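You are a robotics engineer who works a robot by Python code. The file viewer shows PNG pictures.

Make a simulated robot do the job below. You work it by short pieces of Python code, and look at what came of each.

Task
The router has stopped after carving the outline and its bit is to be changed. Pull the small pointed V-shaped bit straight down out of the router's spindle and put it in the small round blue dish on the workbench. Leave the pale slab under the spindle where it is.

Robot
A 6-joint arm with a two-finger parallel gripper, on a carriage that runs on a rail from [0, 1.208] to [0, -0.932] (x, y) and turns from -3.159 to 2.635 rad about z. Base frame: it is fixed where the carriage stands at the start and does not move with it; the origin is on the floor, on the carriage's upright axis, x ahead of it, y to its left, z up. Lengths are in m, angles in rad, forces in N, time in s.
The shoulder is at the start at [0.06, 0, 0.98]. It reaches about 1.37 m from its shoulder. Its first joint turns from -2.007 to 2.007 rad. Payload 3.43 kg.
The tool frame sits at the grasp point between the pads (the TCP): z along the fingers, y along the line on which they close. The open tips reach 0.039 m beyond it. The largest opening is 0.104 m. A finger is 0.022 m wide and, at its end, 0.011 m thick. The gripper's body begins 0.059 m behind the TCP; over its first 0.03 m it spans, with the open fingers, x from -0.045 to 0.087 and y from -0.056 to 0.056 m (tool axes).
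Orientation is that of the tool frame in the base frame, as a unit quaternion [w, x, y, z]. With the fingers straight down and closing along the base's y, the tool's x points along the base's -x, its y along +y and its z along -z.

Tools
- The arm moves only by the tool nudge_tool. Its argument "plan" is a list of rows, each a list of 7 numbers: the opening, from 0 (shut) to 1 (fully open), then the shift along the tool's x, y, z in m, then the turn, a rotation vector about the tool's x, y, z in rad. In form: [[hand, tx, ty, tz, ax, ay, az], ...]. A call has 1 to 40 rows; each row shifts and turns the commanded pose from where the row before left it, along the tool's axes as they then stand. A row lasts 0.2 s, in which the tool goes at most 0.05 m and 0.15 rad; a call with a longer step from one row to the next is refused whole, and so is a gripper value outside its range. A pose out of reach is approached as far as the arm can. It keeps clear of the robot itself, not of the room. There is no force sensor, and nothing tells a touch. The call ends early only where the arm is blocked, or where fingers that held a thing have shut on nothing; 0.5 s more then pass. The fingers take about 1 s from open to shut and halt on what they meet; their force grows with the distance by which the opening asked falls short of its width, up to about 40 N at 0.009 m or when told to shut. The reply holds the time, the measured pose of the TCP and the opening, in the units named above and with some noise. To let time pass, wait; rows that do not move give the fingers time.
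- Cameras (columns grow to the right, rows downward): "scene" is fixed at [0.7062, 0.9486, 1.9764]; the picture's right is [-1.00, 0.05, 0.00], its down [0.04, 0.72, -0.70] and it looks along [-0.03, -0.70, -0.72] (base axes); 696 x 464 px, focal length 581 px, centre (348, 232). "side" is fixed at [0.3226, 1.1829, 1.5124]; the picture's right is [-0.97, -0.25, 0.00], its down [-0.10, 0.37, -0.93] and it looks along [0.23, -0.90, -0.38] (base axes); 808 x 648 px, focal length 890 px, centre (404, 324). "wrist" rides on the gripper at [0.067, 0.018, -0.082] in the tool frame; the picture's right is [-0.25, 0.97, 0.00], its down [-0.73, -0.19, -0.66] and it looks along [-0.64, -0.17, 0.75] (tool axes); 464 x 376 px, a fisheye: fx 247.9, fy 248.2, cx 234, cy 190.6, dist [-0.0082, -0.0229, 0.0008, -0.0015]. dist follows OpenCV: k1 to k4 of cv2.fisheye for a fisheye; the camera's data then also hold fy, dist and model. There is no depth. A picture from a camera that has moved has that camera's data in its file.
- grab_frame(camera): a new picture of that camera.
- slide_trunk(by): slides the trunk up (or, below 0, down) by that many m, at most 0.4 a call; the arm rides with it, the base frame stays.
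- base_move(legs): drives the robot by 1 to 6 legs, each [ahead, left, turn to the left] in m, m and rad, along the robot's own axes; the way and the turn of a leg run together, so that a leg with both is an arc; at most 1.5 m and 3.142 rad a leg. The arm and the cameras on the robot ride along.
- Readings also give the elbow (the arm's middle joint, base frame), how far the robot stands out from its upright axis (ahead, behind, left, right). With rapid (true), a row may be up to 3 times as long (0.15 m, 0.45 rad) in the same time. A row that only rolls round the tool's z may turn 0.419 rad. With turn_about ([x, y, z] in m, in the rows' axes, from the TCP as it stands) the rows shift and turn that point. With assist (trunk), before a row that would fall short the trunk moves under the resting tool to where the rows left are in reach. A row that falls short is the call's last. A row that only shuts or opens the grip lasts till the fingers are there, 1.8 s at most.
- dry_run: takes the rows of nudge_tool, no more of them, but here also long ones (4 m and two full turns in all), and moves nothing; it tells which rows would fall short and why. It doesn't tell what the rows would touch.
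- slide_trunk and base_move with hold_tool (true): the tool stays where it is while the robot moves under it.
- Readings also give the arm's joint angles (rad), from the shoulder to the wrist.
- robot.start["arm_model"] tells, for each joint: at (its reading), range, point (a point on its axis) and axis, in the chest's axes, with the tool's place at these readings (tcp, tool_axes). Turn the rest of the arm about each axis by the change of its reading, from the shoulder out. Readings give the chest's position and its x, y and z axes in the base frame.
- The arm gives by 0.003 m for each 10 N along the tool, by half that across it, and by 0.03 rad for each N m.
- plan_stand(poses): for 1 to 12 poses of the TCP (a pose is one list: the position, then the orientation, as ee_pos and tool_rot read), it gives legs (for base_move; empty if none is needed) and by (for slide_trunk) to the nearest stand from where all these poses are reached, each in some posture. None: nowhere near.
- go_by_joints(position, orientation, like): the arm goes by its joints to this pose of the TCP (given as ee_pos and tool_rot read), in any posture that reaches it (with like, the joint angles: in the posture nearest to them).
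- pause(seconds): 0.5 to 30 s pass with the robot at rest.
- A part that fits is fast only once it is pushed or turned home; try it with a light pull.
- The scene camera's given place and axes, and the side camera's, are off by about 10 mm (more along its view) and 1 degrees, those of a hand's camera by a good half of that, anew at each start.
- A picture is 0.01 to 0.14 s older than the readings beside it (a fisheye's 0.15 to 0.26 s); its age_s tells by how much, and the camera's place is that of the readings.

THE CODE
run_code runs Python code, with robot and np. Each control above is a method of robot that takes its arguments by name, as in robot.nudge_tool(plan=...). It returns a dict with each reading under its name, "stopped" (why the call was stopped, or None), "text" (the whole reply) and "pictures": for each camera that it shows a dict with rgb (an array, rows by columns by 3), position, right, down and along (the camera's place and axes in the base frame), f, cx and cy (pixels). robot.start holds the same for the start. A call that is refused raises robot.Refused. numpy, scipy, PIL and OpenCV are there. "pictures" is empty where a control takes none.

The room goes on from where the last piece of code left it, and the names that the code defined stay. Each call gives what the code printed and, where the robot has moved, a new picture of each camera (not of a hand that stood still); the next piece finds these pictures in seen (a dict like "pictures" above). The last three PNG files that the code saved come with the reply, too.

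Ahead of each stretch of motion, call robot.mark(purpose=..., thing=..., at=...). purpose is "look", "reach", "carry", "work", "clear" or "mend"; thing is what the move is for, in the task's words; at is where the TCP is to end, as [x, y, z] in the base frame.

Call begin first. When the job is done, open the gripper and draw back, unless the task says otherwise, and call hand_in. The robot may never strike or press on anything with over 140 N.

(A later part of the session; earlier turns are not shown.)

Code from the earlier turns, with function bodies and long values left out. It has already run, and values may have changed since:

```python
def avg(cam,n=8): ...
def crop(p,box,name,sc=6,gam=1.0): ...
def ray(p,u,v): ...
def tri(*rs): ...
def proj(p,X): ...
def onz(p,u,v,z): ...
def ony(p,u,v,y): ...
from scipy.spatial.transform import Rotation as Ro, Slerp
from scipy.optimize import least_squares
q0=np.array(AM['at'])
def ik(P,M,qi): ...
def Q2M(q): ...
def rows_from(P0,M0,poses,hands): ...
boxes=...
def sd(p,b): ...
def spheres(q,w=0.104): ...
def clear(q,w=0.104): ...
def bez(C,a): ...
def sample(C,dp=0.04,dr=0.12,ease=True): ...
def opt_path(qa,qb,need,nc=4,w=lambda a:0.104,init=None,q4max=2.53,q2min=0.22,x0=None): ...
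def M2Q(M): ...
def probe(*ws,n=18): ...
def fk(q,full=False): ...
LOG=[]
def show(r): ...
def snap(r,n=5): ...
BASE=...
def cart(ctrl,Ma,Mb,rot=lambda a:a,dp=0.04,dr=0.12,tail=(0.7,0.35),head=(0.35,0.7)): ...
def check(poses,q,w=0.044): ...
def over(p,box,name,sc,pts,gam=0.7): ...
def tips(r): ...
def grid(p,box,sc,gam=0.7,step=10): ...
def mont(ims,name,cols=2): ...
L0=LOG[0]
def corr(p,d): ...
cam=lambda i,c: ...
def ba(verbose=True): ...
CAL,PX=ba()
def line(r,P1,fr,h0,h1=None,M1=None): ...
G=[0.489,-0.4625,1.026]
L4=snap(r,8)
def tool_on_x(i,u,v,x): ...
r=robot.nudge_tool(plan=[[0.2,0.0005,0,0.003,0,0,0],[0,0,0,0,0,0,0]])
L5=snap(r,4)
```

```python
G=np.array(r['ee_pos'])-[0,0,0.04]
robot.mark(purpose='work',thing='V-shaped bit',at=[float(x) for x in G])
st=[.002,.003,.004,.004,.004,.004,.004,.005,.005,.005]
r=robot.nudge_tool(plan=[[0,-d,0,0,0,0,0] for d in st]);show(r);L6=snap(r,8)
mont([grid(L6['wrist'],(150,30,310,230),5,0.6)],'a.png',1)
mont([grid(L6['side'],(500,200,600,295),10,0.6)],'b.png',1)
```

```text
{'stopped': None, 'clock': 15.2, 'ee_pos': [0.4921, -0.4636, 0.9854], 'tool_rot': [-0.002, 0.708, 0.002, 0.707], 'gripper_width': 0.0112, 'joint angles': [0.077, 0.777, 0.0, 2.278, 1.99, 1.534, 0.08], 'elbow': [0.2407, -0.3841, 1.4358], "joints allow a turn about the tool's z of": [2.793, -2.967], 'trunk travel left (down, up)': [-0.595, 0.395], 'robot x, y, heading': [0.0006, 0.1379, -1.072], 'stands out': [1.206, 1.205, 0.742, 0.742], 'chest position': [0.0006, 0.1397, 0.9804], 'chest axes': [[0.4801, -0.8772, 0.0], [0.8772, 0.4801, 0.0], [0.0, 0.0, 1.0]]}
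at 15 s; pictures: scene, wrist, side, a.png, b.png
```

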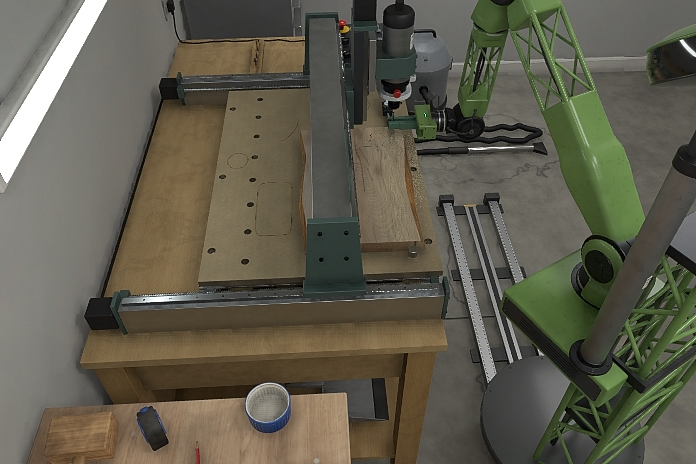

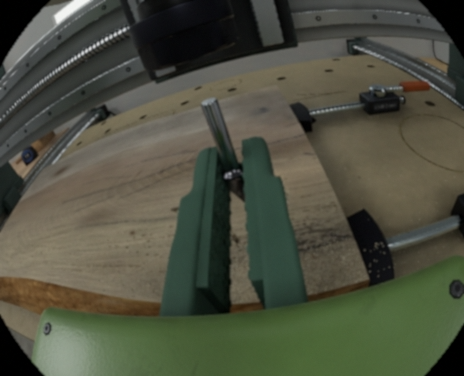

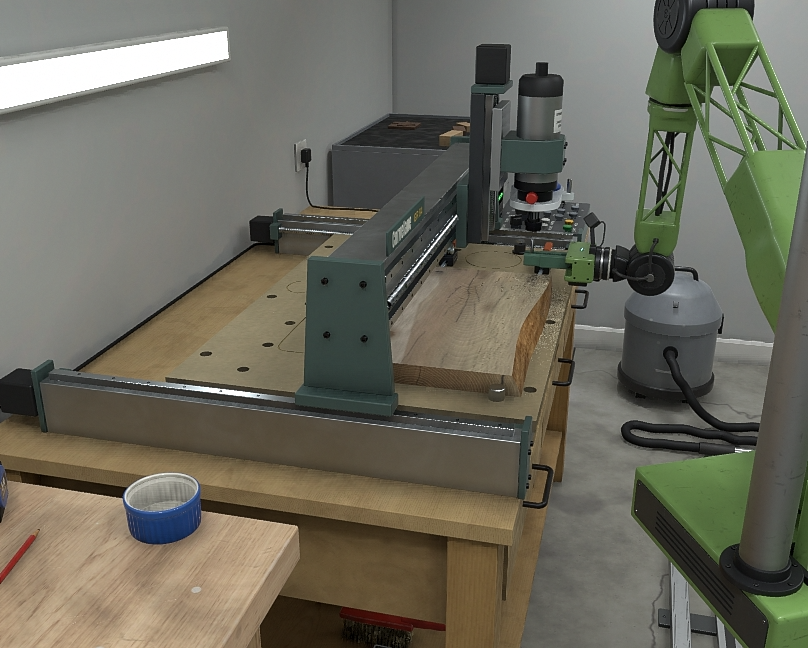

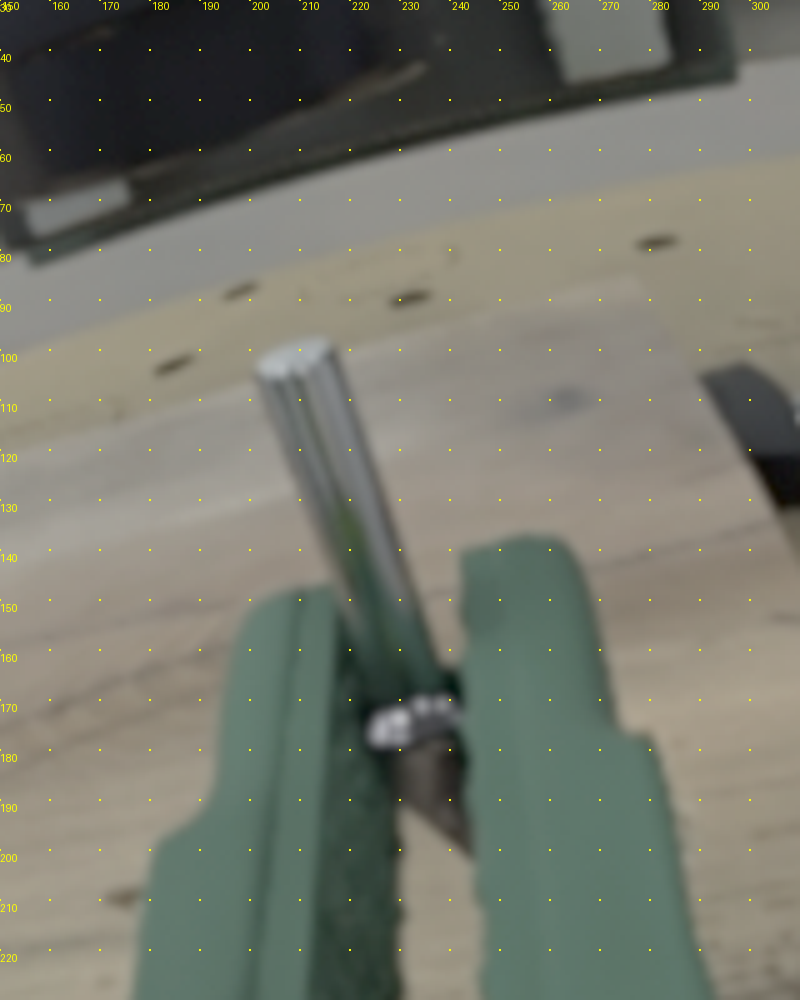

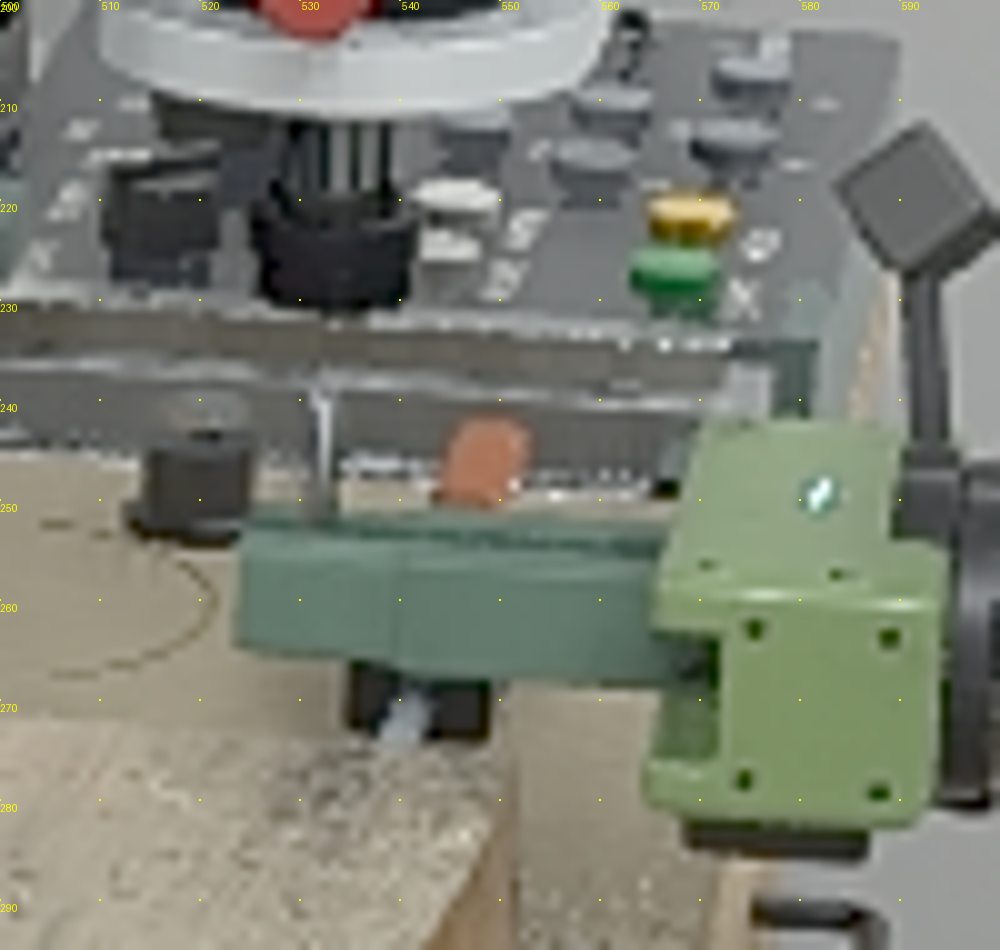

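```python
P0=np.array(r['ee_pos']);M0=Q2M(r['tool_rot']);qc=ik(P0,M0,r['joint angles'])
BASE1=list(BASE)
boxes['spindle']=([0.43,-0.56,1.09],[0.57,-0.40,1.37]);boxes['nut']=([0.484,-0.48,1.042],[0.516,-0.447,1.09])
qB=np.array([-0.15,0.21,0,2.38,0.75,0.75,0.0]);PB,MB=fk(qB);print(PB,MB[:,2])
ps=cart([P0,P0+[-0.03,0.09,-0.002],PB+[0.01,-0.08,-0.05],PB],M0,MB,rot=lambda a:a**1.7,dp=0.03,dr=0.11)
check(ps,qc,0.011)
rowsB=rows_from(P0,M0,ps,[0]*len(ps));print(robot.dry_run(plan=rowsB)['text'])
for t in np.linspace(0,1,8):
    BASE=[BASE1[0],BASE1[1],BASE1[2]+1.12*t,BASE1[3]];print(round(t,2),fk(qB)[0],clear(qB,0.011))
MD=Ro.from_euler('z',0.28).as_matrix()@np.diag([-1.,1,-1])
print(ik(np.array([0.847,0.378,0.91]),MD,q0))
BASE=BASE1
```

```text
[ 0.3879 -0.2191  1.0884] [ 0.3445  0.3145 -0.8845]
[ 0.4887 -0.4539  0.9854] [ 1.    0.01 -0.  ] [0.08 0.77 2.29 1.98 1.54 0.06] (0.006, 'body', 'table')
[ 0.4813 -0.4349  0.9867] [ 1.    0.03 -0.02] [0.08 0.76 2.33 1.96 1.53 0.02] (0.007, 'body', 'table')
[ 0.4694 -0.4086  0.9911] [ 1.    0.08 -0.05] [ 0.09  0.74  2.37  1.9   1.5  -0.04] (0.016, 'body', 'table')
[ 0.4577 -0.3852  0.9977] [ 0.98  0.14 -0.1 ] [ 0.09  0.7   2.4   1.83  1.46 -0.1 ] (0.028, 'body', 'table')
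[ 0.4478 -0.3663  1.0045] [ 0.97  0.2  -0.16] [ 0.1   0.67  2.41  1.76  1.4  -0.14] (0.035, 'cam', 'spindle')
[ 0.4391 -0.35    1.0115] [ 0.94  0.25 -0.21] [ 0.1   0.63  2.42  1.69  1.34 -0.17] (0.035, 'body', 'spindle')
[ 0.4313 -0.3354  1.0185] [ 0.91  0.3  -0.27] [ 0.1   0.59  2.42  1.62  1.28 -0.19] (0.029, 'body', 'spindle')
[ 0.4244 -0.322   1.0255] [ 0.88  0.34 -0.33] [ 0.1   0.55  2.42  1.55  1.23 -0.21] (0.025, 'body', 'spindle')
[ 0.4182 -0.3096  1.0323] [ 0.84  0.37 -0.4 ] [ 0.09  0.51  2.42  1.48  1.17 -0.21] (0.025, 'body', 'spindle')
[ 0.4126 -0.2979  1.0391] [ 0.8   0.39 -0.46] [ 0.08  0.48  2.42  1.41  1.12 -0.21] (0.03, 'body', 'spindle')
[ 0.4077 -0.2868  1.0458] [ 0.75  0.41 -0.52] [ 0.06  0.44  2.41  1.34  1.07 -0.21] (0.036, 'body', 'spindle')
[ 0.4033 -0.2762  1.0523] [ 0.7   0.42 -0.58] [ 0.04  0.4   2.41  1.27  1.01 -0.2 ] (0.043, 'body', 'spindle')
[ 0.3995 -0.266   1.0587] [ 0.64  0.42 -0.64] [ 0.02  0.37  2.4   1.19  0.97 -0.18] (0.052, 'body', 'spindle')
[ 0.3962 -0.2561  1.0649] [ 0.59  0.42 -0.7 ] [-0.01  0.33  2.4   1.12  0.92 -0.16] (0.063, 'body', 'spindle')
[ 0.3934 -0.2466  1.071 ] [ 0.53  0.4  -0.75] [-0.04  0.3   2.39  1.03  0.87 -0.13] (0.074, 'body', 'spindle')
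[ 0.3911 -0.2374  1.0769] [ 0.47  0.38 -0.8 ] [-0.07  0.27  2.39  0.95  0.83 -0.1 ] (0.087, 'body', 'spindle')
[ 0.3893 -0.2283  1.0826] [ 0.41  0.35 -0.84] [-0.11  0.24  2.38  0.85  0.79 -0.05] (0.09, 'wr', 'spindle')
[ 0.3883 -0.2221  1.0865] [ 0.37  0.33 -0.87] [-0.14  0.22  2.38  0.79  0.76 -0.02] (0.091, 'wr', 'spindle')
[ 0.3879 -0.2191  1.0884] [ 0.34  0.31 -0.88] [-0.15  0.21  2.38  0.75  0.75  0.  ] (0.092, 'wr', 'spindle')
every row is in reach
0.0 [ 0.3879 -0.2191  1.0884] (0.092, 'wr', 'spindle')
0.14 [ 0.4401 -0.1528  1.0884] (0.104, 'fing', 'table')
0.29 [ 0.4811 -0.079   1.0884] (0.085, 'body', 'gantry')
0.43 [0.5098 0.0004 1.0884] (0.055, 'body', 'gantry')
0.57 [0.5255 0.0833 1.0884] (0.039, 'body', 'gantry')
0.71 [0.5278 0.1677 1.0884] (0.049, 'body', 'gantry')
0.86 [0.5166 0.2513 1.0884] (0.099, 'fl', 'gantry')
1.0 [0.4922 0.3321 1.0884] (0.142, 'wr', 'gantry')
[-0.2403  0.7421  0.      1.734  -0.      0.6655  0.0106]
at 15 s; pictures: scene, wrist, side
```

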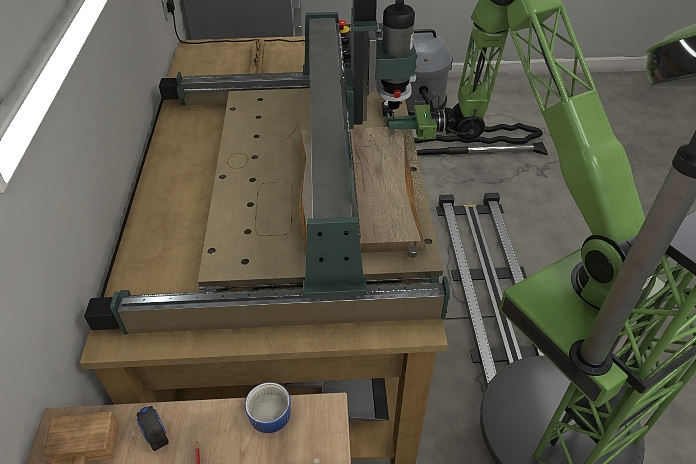

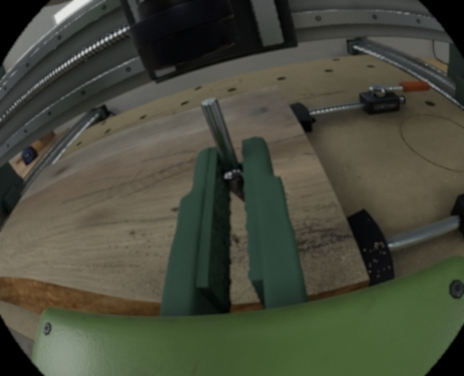

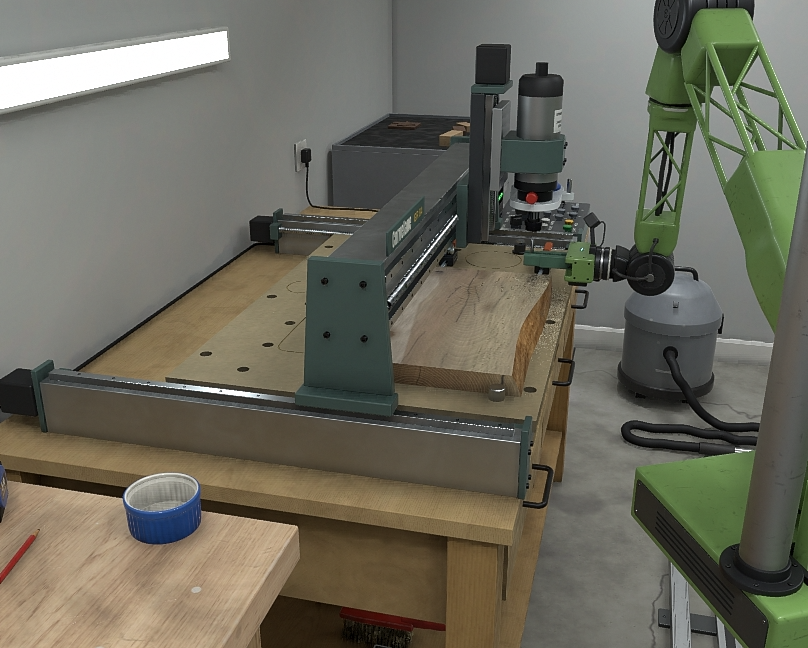

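```python
qB=np.array([-0.15,0.16,0,2.43,0.70,0.78,0.0]);PB,MB=fk(qB);print(PB,MB[:,2])
ps=cart([P0,P0+[-0.045,0.08,0.0],PB+[0.012,-0.08,-0.05],PB],M0,MB,rot=lambda a:a**1.7,dp=0.033,dr=0.12)
qq=qc;cl=[]
for P,M in ps:
    qq=ik(P,M,qq);cl.append((clear(qq,0.011),round(qq[3],2)))
print(cl)
rowsB=rows_from(P0,M0,ps,[0]*len(ps));t=robot.dry_run(plan=rowsB)['text'];print(t)
for a in np.linspace(0,1,8):
    BASE=[BASE1[0],BASE1[1],BASE1[2]+1.15*a,BASE1[3]];print(round(a,2),fk(qB)[0],clear(qB,0.011))
BASE=BASE1
if t.startswith('every') and min(c[0][0] for c in cl[3:])>0.02:
    robot.mark(purpose='carry',thing='V-shaped bit',at=[0.847,0.378,0.903])
    r=robot.nudge_tool(plan=rowsB);show(r)
```

```text
[ 0.3599 -0.1864  1.0964] [ 0.3085  0.3427 -0.8873]
[((0.006, 'body', 'table'), np.float64(2.3)), ((0.009, 'body', 'table'), np.float64(2.33)), ((0.022, 'body', 'table'), np.float64(2.38)), ((0.039, 'body', 'table'), np.float64(2.41)), ((0.048, 'fing', 'table'), np.float64(2.43)), ((0.045, 'body', 'spindle'), np.float64(2.45)), ((0.044, 'body', 'spindle'), np.float64(2.46)), ((0.047, 'body', 'spindle'), np.float64(2.46)), ((0.054, 'body', 'spindle'), np.float64(2.46)), ((0.063, 'body', 'spindle'), np.float64(2.46)), ((0.073, 'body', 'spindle'), np.float64(2.46)), ((0.084, 'body', 'spindle'), np.float64(2.46)), ((0.093, 'fing', 'table'), np.float64(2.45)), ((0.1, 'fing', 'table'), np.float64(2.45)), ((0.106, 'fing', 'table'), np.float64(2.44)), ((0.112, 'fing', 'table'), np.float64(2.44)), ((0.117, 'fing', 'table'), np.float64(2.43)), ((0.119, 'fing', 'table'), np.float64(2.43))]
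every row is in reach
0.0 [ 0.3599 -0.1864  1.0964] (0.119, 'fing', 'table')
0.14 [ 0.4084 -0.1232  1.0964] (0.112, 'fing', 'table')
0.29 [ 0.4459 -0.053   1.0964] (0.112, 'fing', 'table')
0.43 [0.4714 0.0225 1.0964] (0.09, 'body', 'gantry')
0.57 [0.4843 0.1011 1.0964] (0.076, 'body', 'gantry')
0.71 [0.4841 0.1807 1.0964] (0.091, 'body', 'gantry')
0.86 [0.4709 0.2592 1.0964] (0.127, 'fing', 'table')
1.0 [0.445  0.3345 1.0964] (0.17, 'wr', 'gantry')
{'stopped': None, 'clock': 19.3, 'ee_pos': [0.3627, -0.1842, 1.0967], 'tool_rot': [-0.001, 0.659, 0.713, 0.238], 'gripper_width': 0.0112, 'joint angles': [-0.157, 0.159, 0.0, 2.435, 0.71, 0.773, 0.009], 'elbow': [0.1233, -0.0377, 1.6545], "joints allow a turn about the tool's z of": [2.967, -2.967], 'trunk travel left (down, up)': [-0.595, 0.395], 'robot x, y, heading': [0.0006, 0.1378, -1.072], 'stands out': [1.206, 1.205, 0.742, 0.742], 'chest position': [0.0006, 0.1397, 0.9804], 'chest axes': [[0.48, -0.8772, -0.0001], [0.8772, 0.48, 0.0001], [0.0, -0.0001, 1.0]]}
at 19 s; pictures: scene, wrist, side
```

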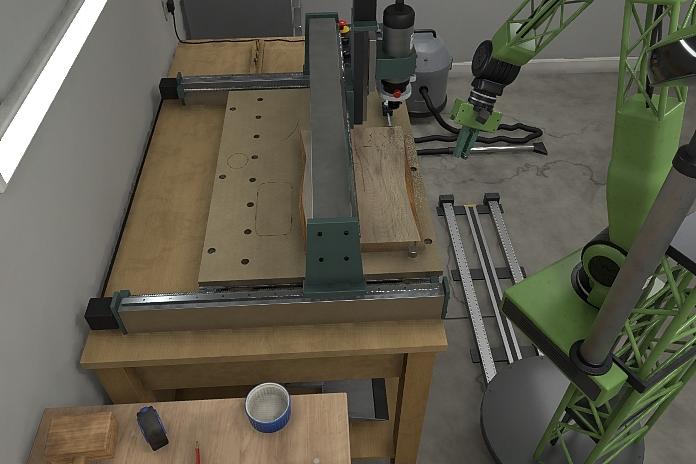

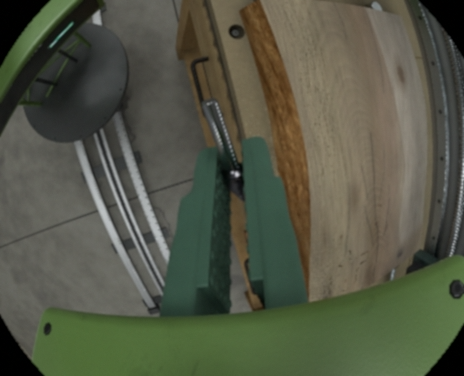

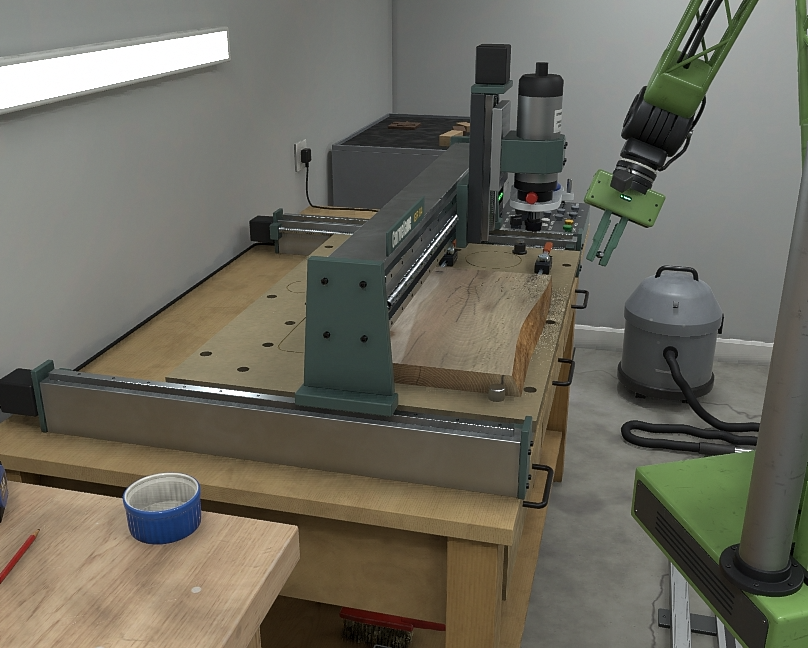

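```python
r=robot.base_move(legs=[[0,0,1.16]]);show(r);L7=snap(r,6)
BASE=[r['chest position'][0],r['chest position'][1],np.arctan2(r['chest axes'][0][1],r['chest axes'][0][0]),r['chest position'][2]]
def circ(obs,x0):
    def f(x): return [np.linalg.norm(onz_(cam(i,c),u,v,x[2])[:2]-x[:2])-x[3] for i,c,u,v in obs]
    o=least_squares(f,x0);return o.x,np.abs(o.fun).max()
def onz_(p,u,v,z):
    o,d=ray(p,u,v);return o+d*(z-o[2])/d[2]
rim=[(3,'side',125,497),(3,'side',198,487),(3,'side',172,474),(3,'side',152,511.5),(3,'side',140,481),(3,'side',185,503.5),(3,'scene',246.3,404),(3,'scene',289.3,401),(3,'scene',270,383.7),(3,'scene',266,422)]
print('rim',circ(rim,[0.837,0.376,0.921,0.04]))
fl=[(3,'side',143,510),(3,'side',155,503.5),(3,'side',172,500.5),(3,'side',185,502.5),(3,'scene',268,394.5),(3,'scene',251,411),(3,'scene',284,404),(3,'scene',256,400)]
print('floor',circ(fl,[0.837,0.376,0.88,0.035]))
```

```text
{'stopped': None, 'clock': 22.7, 'ee_pos': [0.4359, 0.3515, 1.0959], 'tool_rot': [-0.135, 0.15, 0.96, 0.197], 'gripper_width': 0.0112, 'joint angles': [-0.157, 0.159, 0.0, 2.435, 0.71, 0.775, 0.009], 'elbow': [0.2092, 0.1872, 1.6548], 'trunk travel left (down, up)': [-0.595, 0.395], 'robot x, y, heading': [0.0003, 0.1388, 0.11], 'stands out': [0.562, 0.28, 1.306, 1.307], 'chest position': [0.0006, 0.1398, 0.9804], 'chest axes': [[0.9937, 0.1122, 0.0], [-0.1122, 0.9937, 0.0], [0.0, 0.0, 1.0]]}
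rim (array([0.8354, 0.3784, 0.9236, 0.0416]), np.float64(0.0011957376959640456))
floor (array([0.8385, 0.3726, 0.8849, 0.0337]), np.float64(0.000959299245951499))
at 23 s; pictures: scene, wrist, side
```

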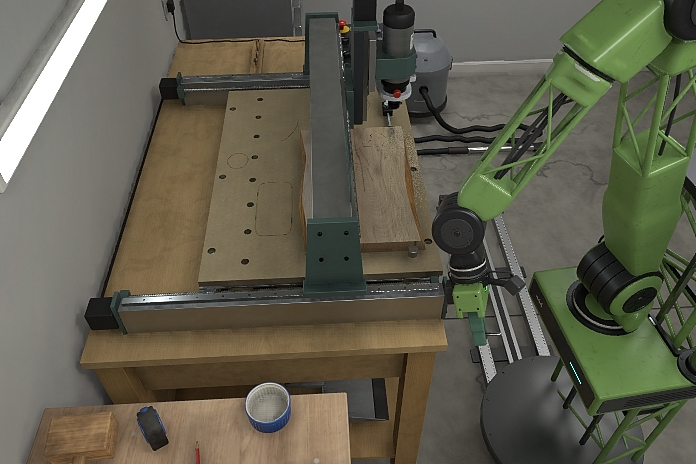

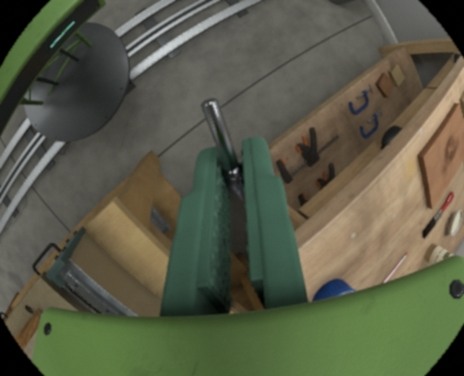

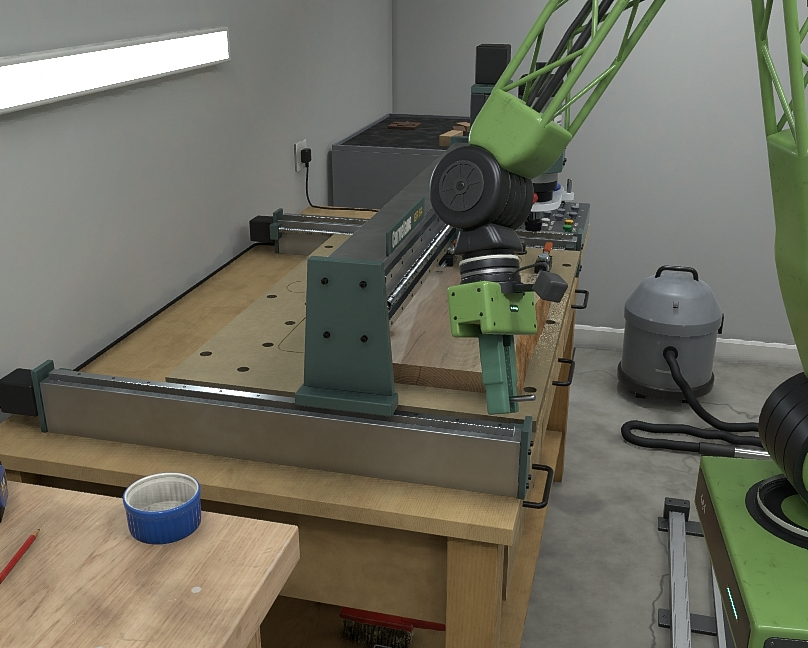

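```python
P0=np.array(r['ee_pos']);M0=Q2M(r['tool_rot']);qc=ik(P0,M0,r['joint angles'])
ax=np.cross(M0[:,2],[0,0,-1]);MD=Ro.from_rotvec(ax/np.linalg.norm(ax)*np.arccos(-M0[2,2])).as_matrix()@M0;print(MD)
DC=np.array([0.8368,0.3765,0]);PD=DC-MD@[0.0105,0.002,0]+[0,0,0.952]
ps=cart([P0,P0+[0.2,0.015,-0.01],PD+[0,0,0.11],PD],M0,MD,rot=lambda a:min(1,a/0.85),dp=0.04,tail=(0.7,0.45,0.2))
check(ps,qc,0.011)
rows=rows_from(P0,M0,ps,[0]*len(ps));t=robot.dry_run(plan=rows)['text'];print(t)
if t.startswith('every'):
    r=robot.nudge_tool(plan=rows);show(r);L8=snap(r,6)
    ring=lambda z,R:[DC+[R*np.cos(a),R*np.sin(a),z] for a in np.linspace(0,2*np.pi,25)]
    over(cam(8,'wrist'),(120,80,380,330),'a.png',4,ring(0.9225,0.0416)+ring(0.882,0.034))
    over(cam(8,'side'),(90,400,230,560),'b.png',6,ring(0.9225,0.0416))
```

```text
[[-0.9523  0.3051  0.    ]
 [ 0.3051  0.9523 -0.    ]
 [-0.     -0.     -1.    ]]
[0.449  0.3525 1.0952] [-0.2   0.41 -0.89] [-0.16  0.17  2.41  0.69  0.78  0.02] (0.179, 'wr', 'gantry')
[0.4752 0.3543 1.0937] [-0.19  0.39 -0.9 ] [-0.15  0.2   2.37  0.65  0.77  0.06] (0.172, 'wr', 'gantry')
[0.5127 0.3568 1.0912] [-0.17  0.36 -0.92] [-0.15  0.24  2.3   0.59  0.78  0.11] (0.166, 'wr', 'gantry')
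[0.5501 0.359  1.0881] [-0.16  0.33 -0.93] [-0.15  0.28  2.23  0.54  0.78  0.16] (0.154, 'body', 'gantry')
[0.5875 0.3611 1.0843] [-0.14  0.3  -0.94] [-0.15  0.32  2.16  0.48  0.78  0.21] (0.148, 'body', 'gantry')
[0.6247 0.363  1.0795] [-0.13  0.27 -0.96] [-0.15  0.36  2.1   0.42  0.79  0.26] (0.149, 'body', 'gantry')
[0.6618 0.3648 1.0735] [-0.11  0.23 -0.97] [-0.15  0.4   2.03  0.36  0.8   0.31] (0.153, 'body', 'gantry')
[0.6986 0.3664 1.0659] [-0.09  0.2  -0.98] [-0.15  0.44  1.96  0.3   0.8   0.36] (0.146, 'fing', 'bench')
[0.7348 0.3678 1.056 ] [-0.08  0.16 -0.98] [-0.15  0.49  1.89  0.24  0.81  0.41] (0.136, 'fing', 'bench')
[0.77   0.3691 1.0428] [-0.05  0.11 -0.99] [-0.16  0.54  1.83  0.17  0.81  0.46] (0.123, 'fing', 'bench')
[0.803  0.3702 1.0248] [-0.03  0.06 -1.  ] [-0.16  0.58  1.77  0.1   0.8   0.51] (0.105, 'fing', 'bench')
[0.8303 0.371  0.9993] [-0.    0.01 -1.  ] [-0.17  0.63  1.73  0.01  0.78  0.58] (0.08, 'fing', 'bench')
[0.8425 0.3713 0.9761] [ 0. -0. -1.] [-0.17  0.67  1.72 -0.    0.76  0.59] (0.057, 'fing', 'bench')
[0.8459 0.3714 0.9595] [ 0. -0. -1.] [-0.17  0.69  1.72 -0.    0.74  0.59] (0.041, 'fing', 'bench')
[0.8462 0.3714 0.952 ] [ 0. -0. -1.] [-0.17  0.7   1.72 -0.    0.72  0.59] (0.033, 'fing', 'bench')
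every row is in reach
{'stopped': None, 'clock': 26.2, 'ee_pos': [0.8455, 0.3681, 0.952], 'tool_rot': [0.002, 0.156, 0.988, 0.0], 'gripper_width': 0.0112, 'joint angles': [-0.164, 0.695, 0.0, 1.723, -0.003, 0.724, 0.595], 'elbow': [0.5198, 0.2755, 1.4823], "joints allow a turn about the tool's z of": [2.269, -3.491], 'trunk travel left (down, up)': [-0.595, 0.395], 'robot x, y, heading': [0.0003, 0.1388, 0.112], 'stands out': [0.932, 0.28, 1.306, 1.307], 'chest position': [0.0006, 0.1397, 0.9804], 'chest axes': [[0.9937, 0.1124, 0.0], [-0.1124, 0.9937, 0.0], [0.0, -0.0001, 1.0]]}
at 26 s; pictures: scene, wrist, side, a.png, b.png
```

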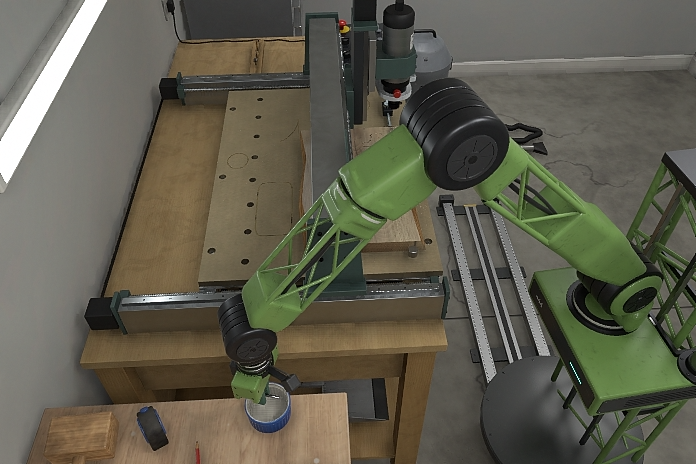

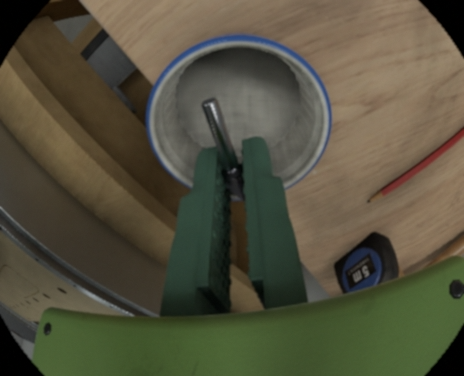

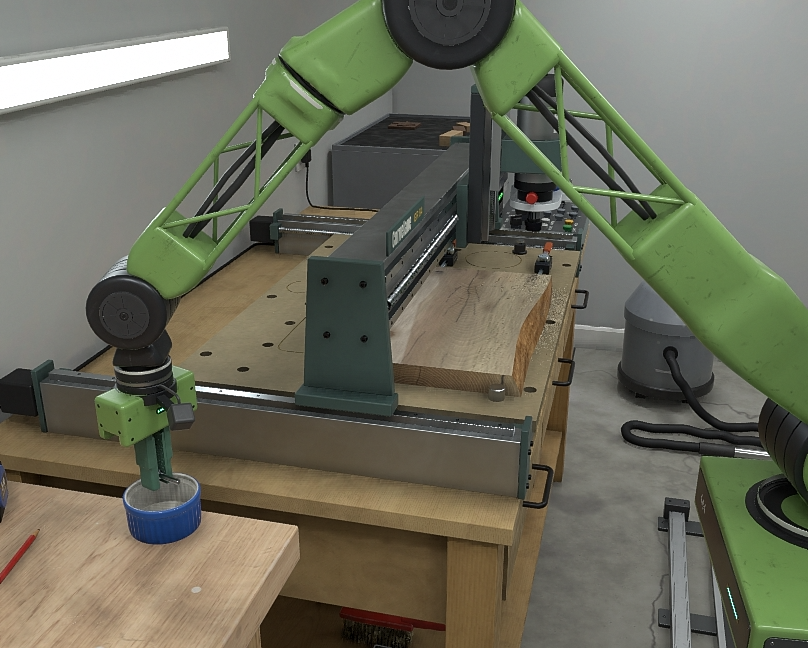

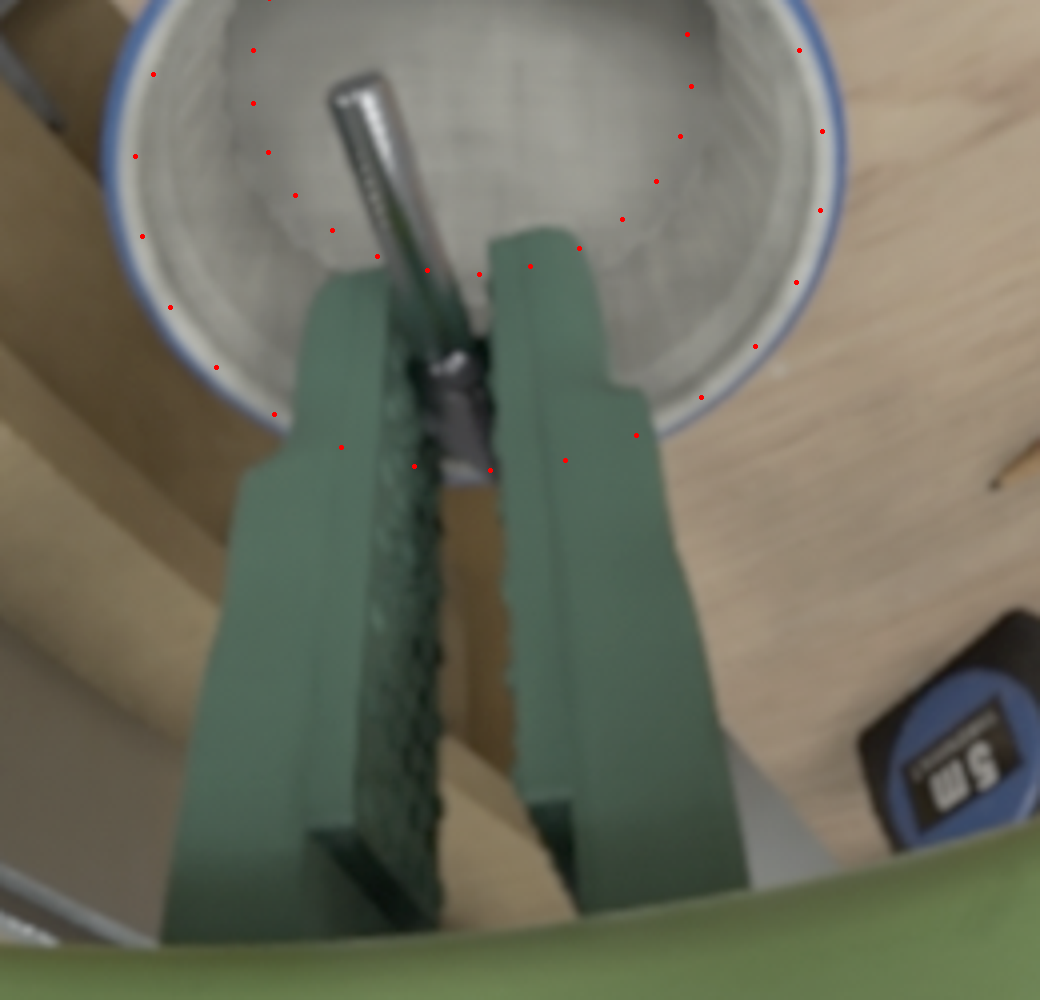

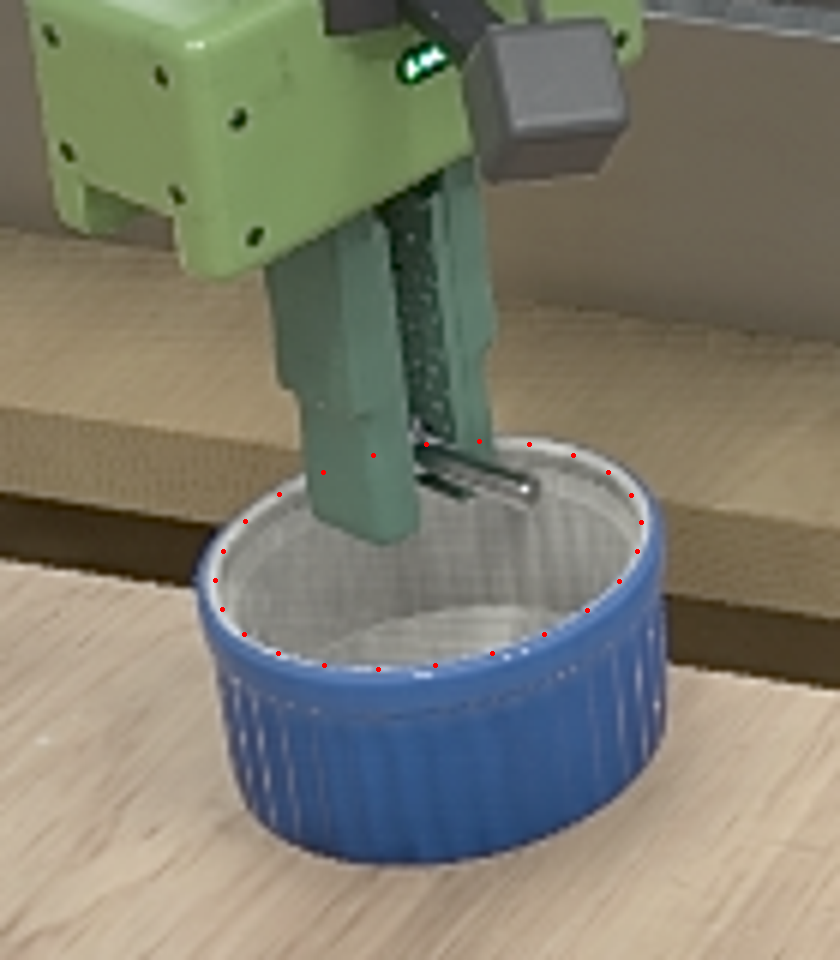

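```python
rimw=[(8,'wrist',150.5,122),(8,'wrist',327,118),(8,'wrist',238,43),(8,'wrist',175,176),(8,'wrist',305,174),(8,'wrist',183,60),(8,'wrist',300,65)]
print('rim',circ(rim+rimw,[0.837,0.376,0.921,0.04]))
flw=[(8,'wrist',175.5,100),(8,'wrist',301,97),(8,'wrist',190,138),(8,'wrist',281,139)]
print('floor',circ(fl+flw,[0.837,0.376,0.88,0.035]))
for z in(0.879,0.882,0.885,0.888):
    print(z,[round(float(np.linalg.norm(onz_(cam(i,c),u,v,z)[:2]-DC[:2])),4) for i,c,u,v in fl+flw])
print('tips',tool_on_x(8,242,140,.010),tool_on_x(8,216.5,147,.010))
mont([grid(L8['wrist'],(135,25,345,210),5,0.9)],'a.png',1)
```

```text
rim (array([0.8359, 0.3771, 0.923 , 0.042 ]), np.float64(0.0016103343305382961))
floor (array([0.8373, 0.376 , 0.8851, 0.0367]), np.float64(0.003242754277499621))
0.879 [0.0427, 0.0462, 0.0472, 0.0452, 0.0403, 0.0374, 0.0341, 0.0404, 0.0393, 0.04, 0.042, 0.0408]
0.882 [0.0389, 0.0416, 0.0427, 0.0415, 0.0386, 0.0368, 0.0336, 0.0389, 0.0387, 0.0392, 0.0405, 0.0391]
0.885 [0.0354, 0.037, 0.0381, 0.0379, 0.0369, 0.0362, 0.0331, 0.0375, 0.0381, 0.0384, 0.0391, 0.0374]
0.888 [0.0321, 0.0325, 0.0336, 0.0346, 0.0352, 0.0357, 0.0328, 0.0361, 0.0375, 0.0377, 0.0376, 0.0358]
tips [0.01   0.0054 0.0249] [ 0.01   -0.0067  0.0238]
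at 26 s; pictures: a.png
```

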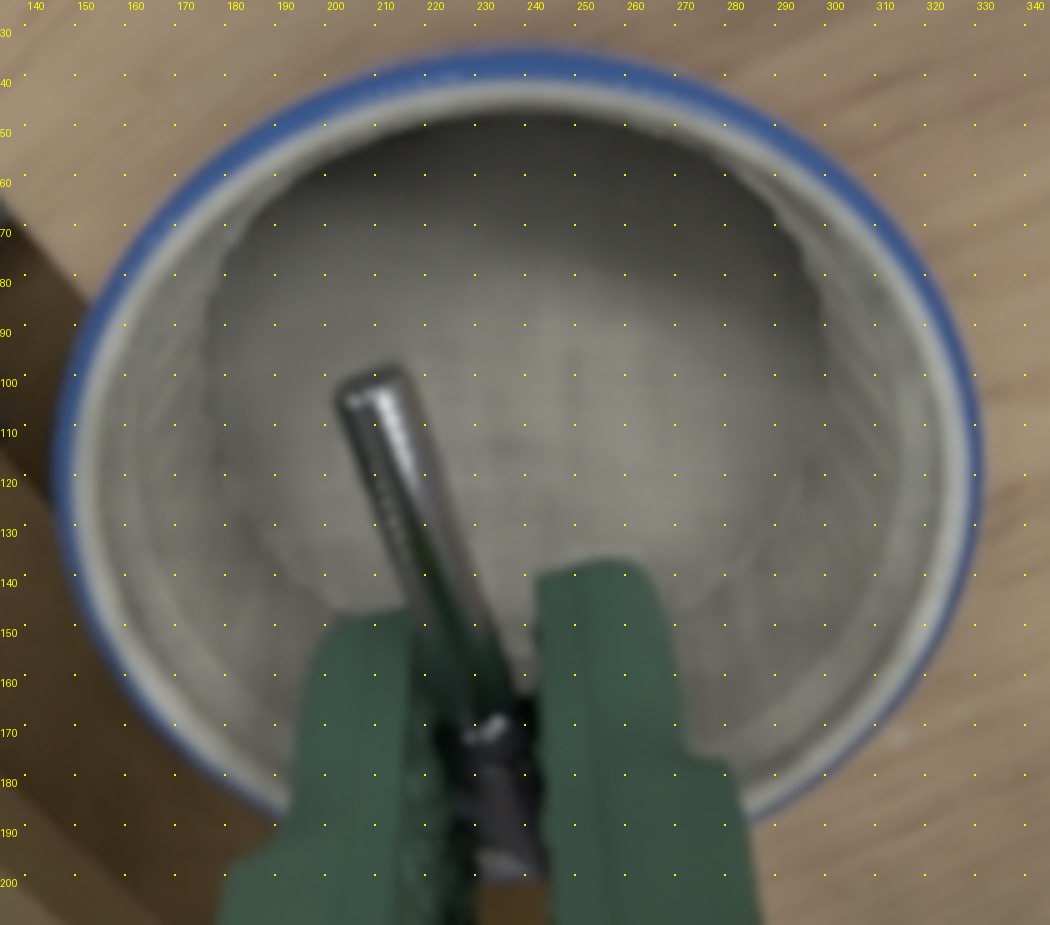

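```python
G=[0.8462,0.3735,0.911]
robot.mark(purpose='carry',thing='V-shaped bit',at=G)
r=robot.nudge_tool(plan=line(r,G,[0.2,0.5,0.75,0.92,1],0));show(r);L9=snap(r,4)
mont([grid(L9['side'],(100,440,220,560),7,0.8)],'a.png',1)
```

```text
{'stopped': None, 'clock': 27.7, 'ee_pos': [0.8458, 0.3756, 0.9121], 'tool_rot': [0.001, 0.156, 0.988, 0.0], 'gripper_width': 0.0112, 'joint angles': [-0.173, 0.738, 0.0, 1.737, -0.003, 0.665, 0.602], 'elbow': [0.5371, 0.2858, 1.46], "joints allow a turn about the tool's z of": [2.269, -3.491], 'trunk travel left (down, up)': [-0.595, 0.395], 'robot x, y, heading': [0.0003, 0.1388, 0.112], 'stands out': [0.933, 0.28, 1.306, 1.307], 'chest position': [0.0006, 0.1398, 0.9804], 'chest axes': [[0.9937, 0.1124, 0.0001], [-0.1124, 0.9937, 0.0], [-0.0001, 0.0, 1.0]]}
at 28 s; pictures: scene, wrist, side, a.png
```

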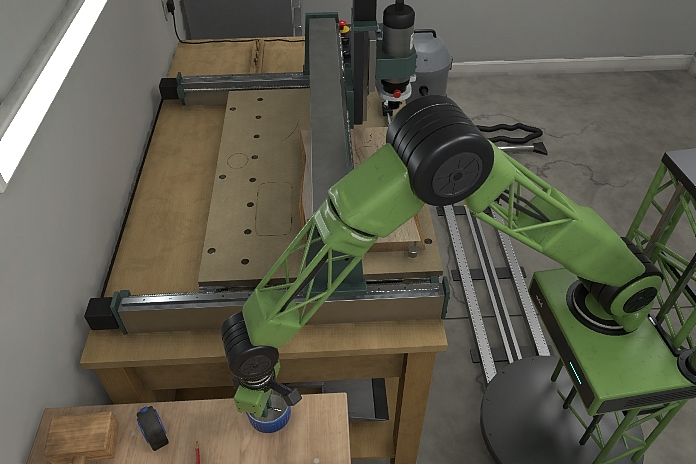

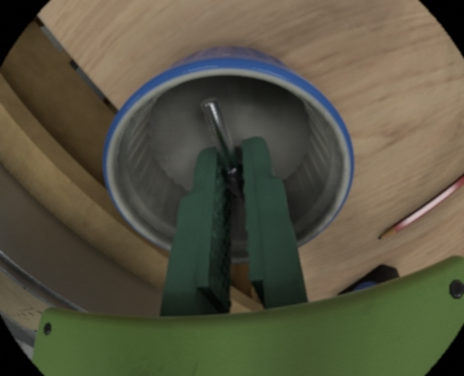

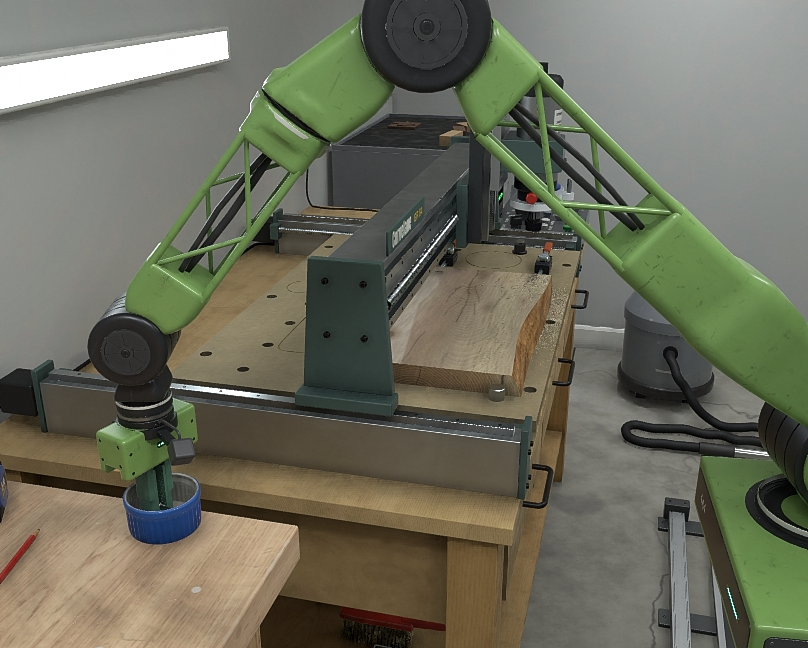

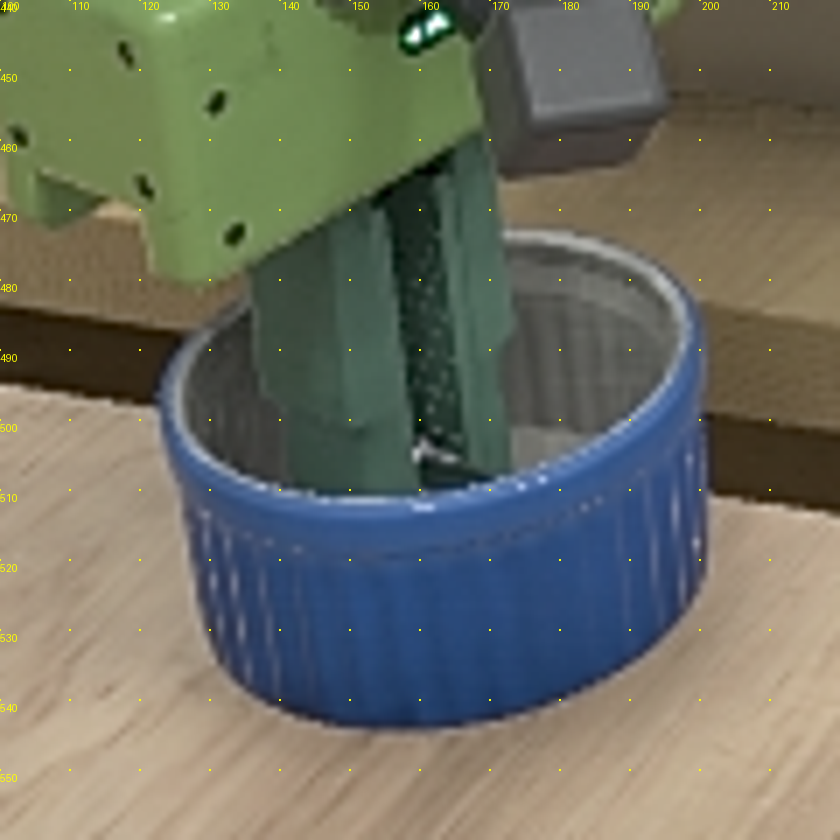

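```python
robot.mark(purpose='clear',thing='V-shaped bit',at=[0.846,0.375,1.062])
rows=[[0.2,0,0,0,0,0,0],[0.2,0,0,0,0,0,0]]+[[h,0,0,-d,0,0,0] for h,d in[(0.2,.008),(0.2,.017),(0.2,.025),(0.2,.03),(0.4,.03),(0.7,.025),(1,.015)]]
r=robot.nudge_tool(plan=rows);show(r);LA=snap(r,4)
import time;time.sleep(2)
LB=snap(r,4)
mont([grid(LA['wrist'],(160,0,320,120),4,0.8,40),grid(LB['wrist'],(160,0,320,120),4,0.8,40),grid(LB['scene'],(230,375,310,435),8,0.9,40),grid(LB['side'],(440,180,600,300),4,0.8,40)],'a.png')
mont([grid(L0['side'],(380,230,600,420),3,1,40),grid(LB['side'],(380,230,600,420),3,1,40)],'b.png')
```

```text
{'stopped': None, 'clock': 30.2, 'ee_pos': [0.8482, 0.3753, 1.0613], 'tool_rot': [-0.002, 0.157, 0.988, -0.001], 'gripper_width': 0.104, 'joint angles': [-0.171, 0.604, 0.0, 1.628, 0.0, 0.913, 0.597], 'elbow': [0.4721, 0.2667, 1.5198], "joints allow a turn about the tool's z of": [2.269, -3.491], 'trunk travel left (down, up)': [-0.595, 0.395], 'robot x, y, heading': [0.0003, 0.1388, 0.112], 'stands out': [0.934, 0.28, 1.306, 1.307], 'chest position': [0.0007, 0.1398, 0.9804], 'chest axes': [[0.9937, 0.1124, -0.0001], [-0.1124, 0.9937, 0.0], [0.0001, 0.0, 1.0]]}
at 30 s; pictures: scene, wrist, side, a.png, b.png
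```

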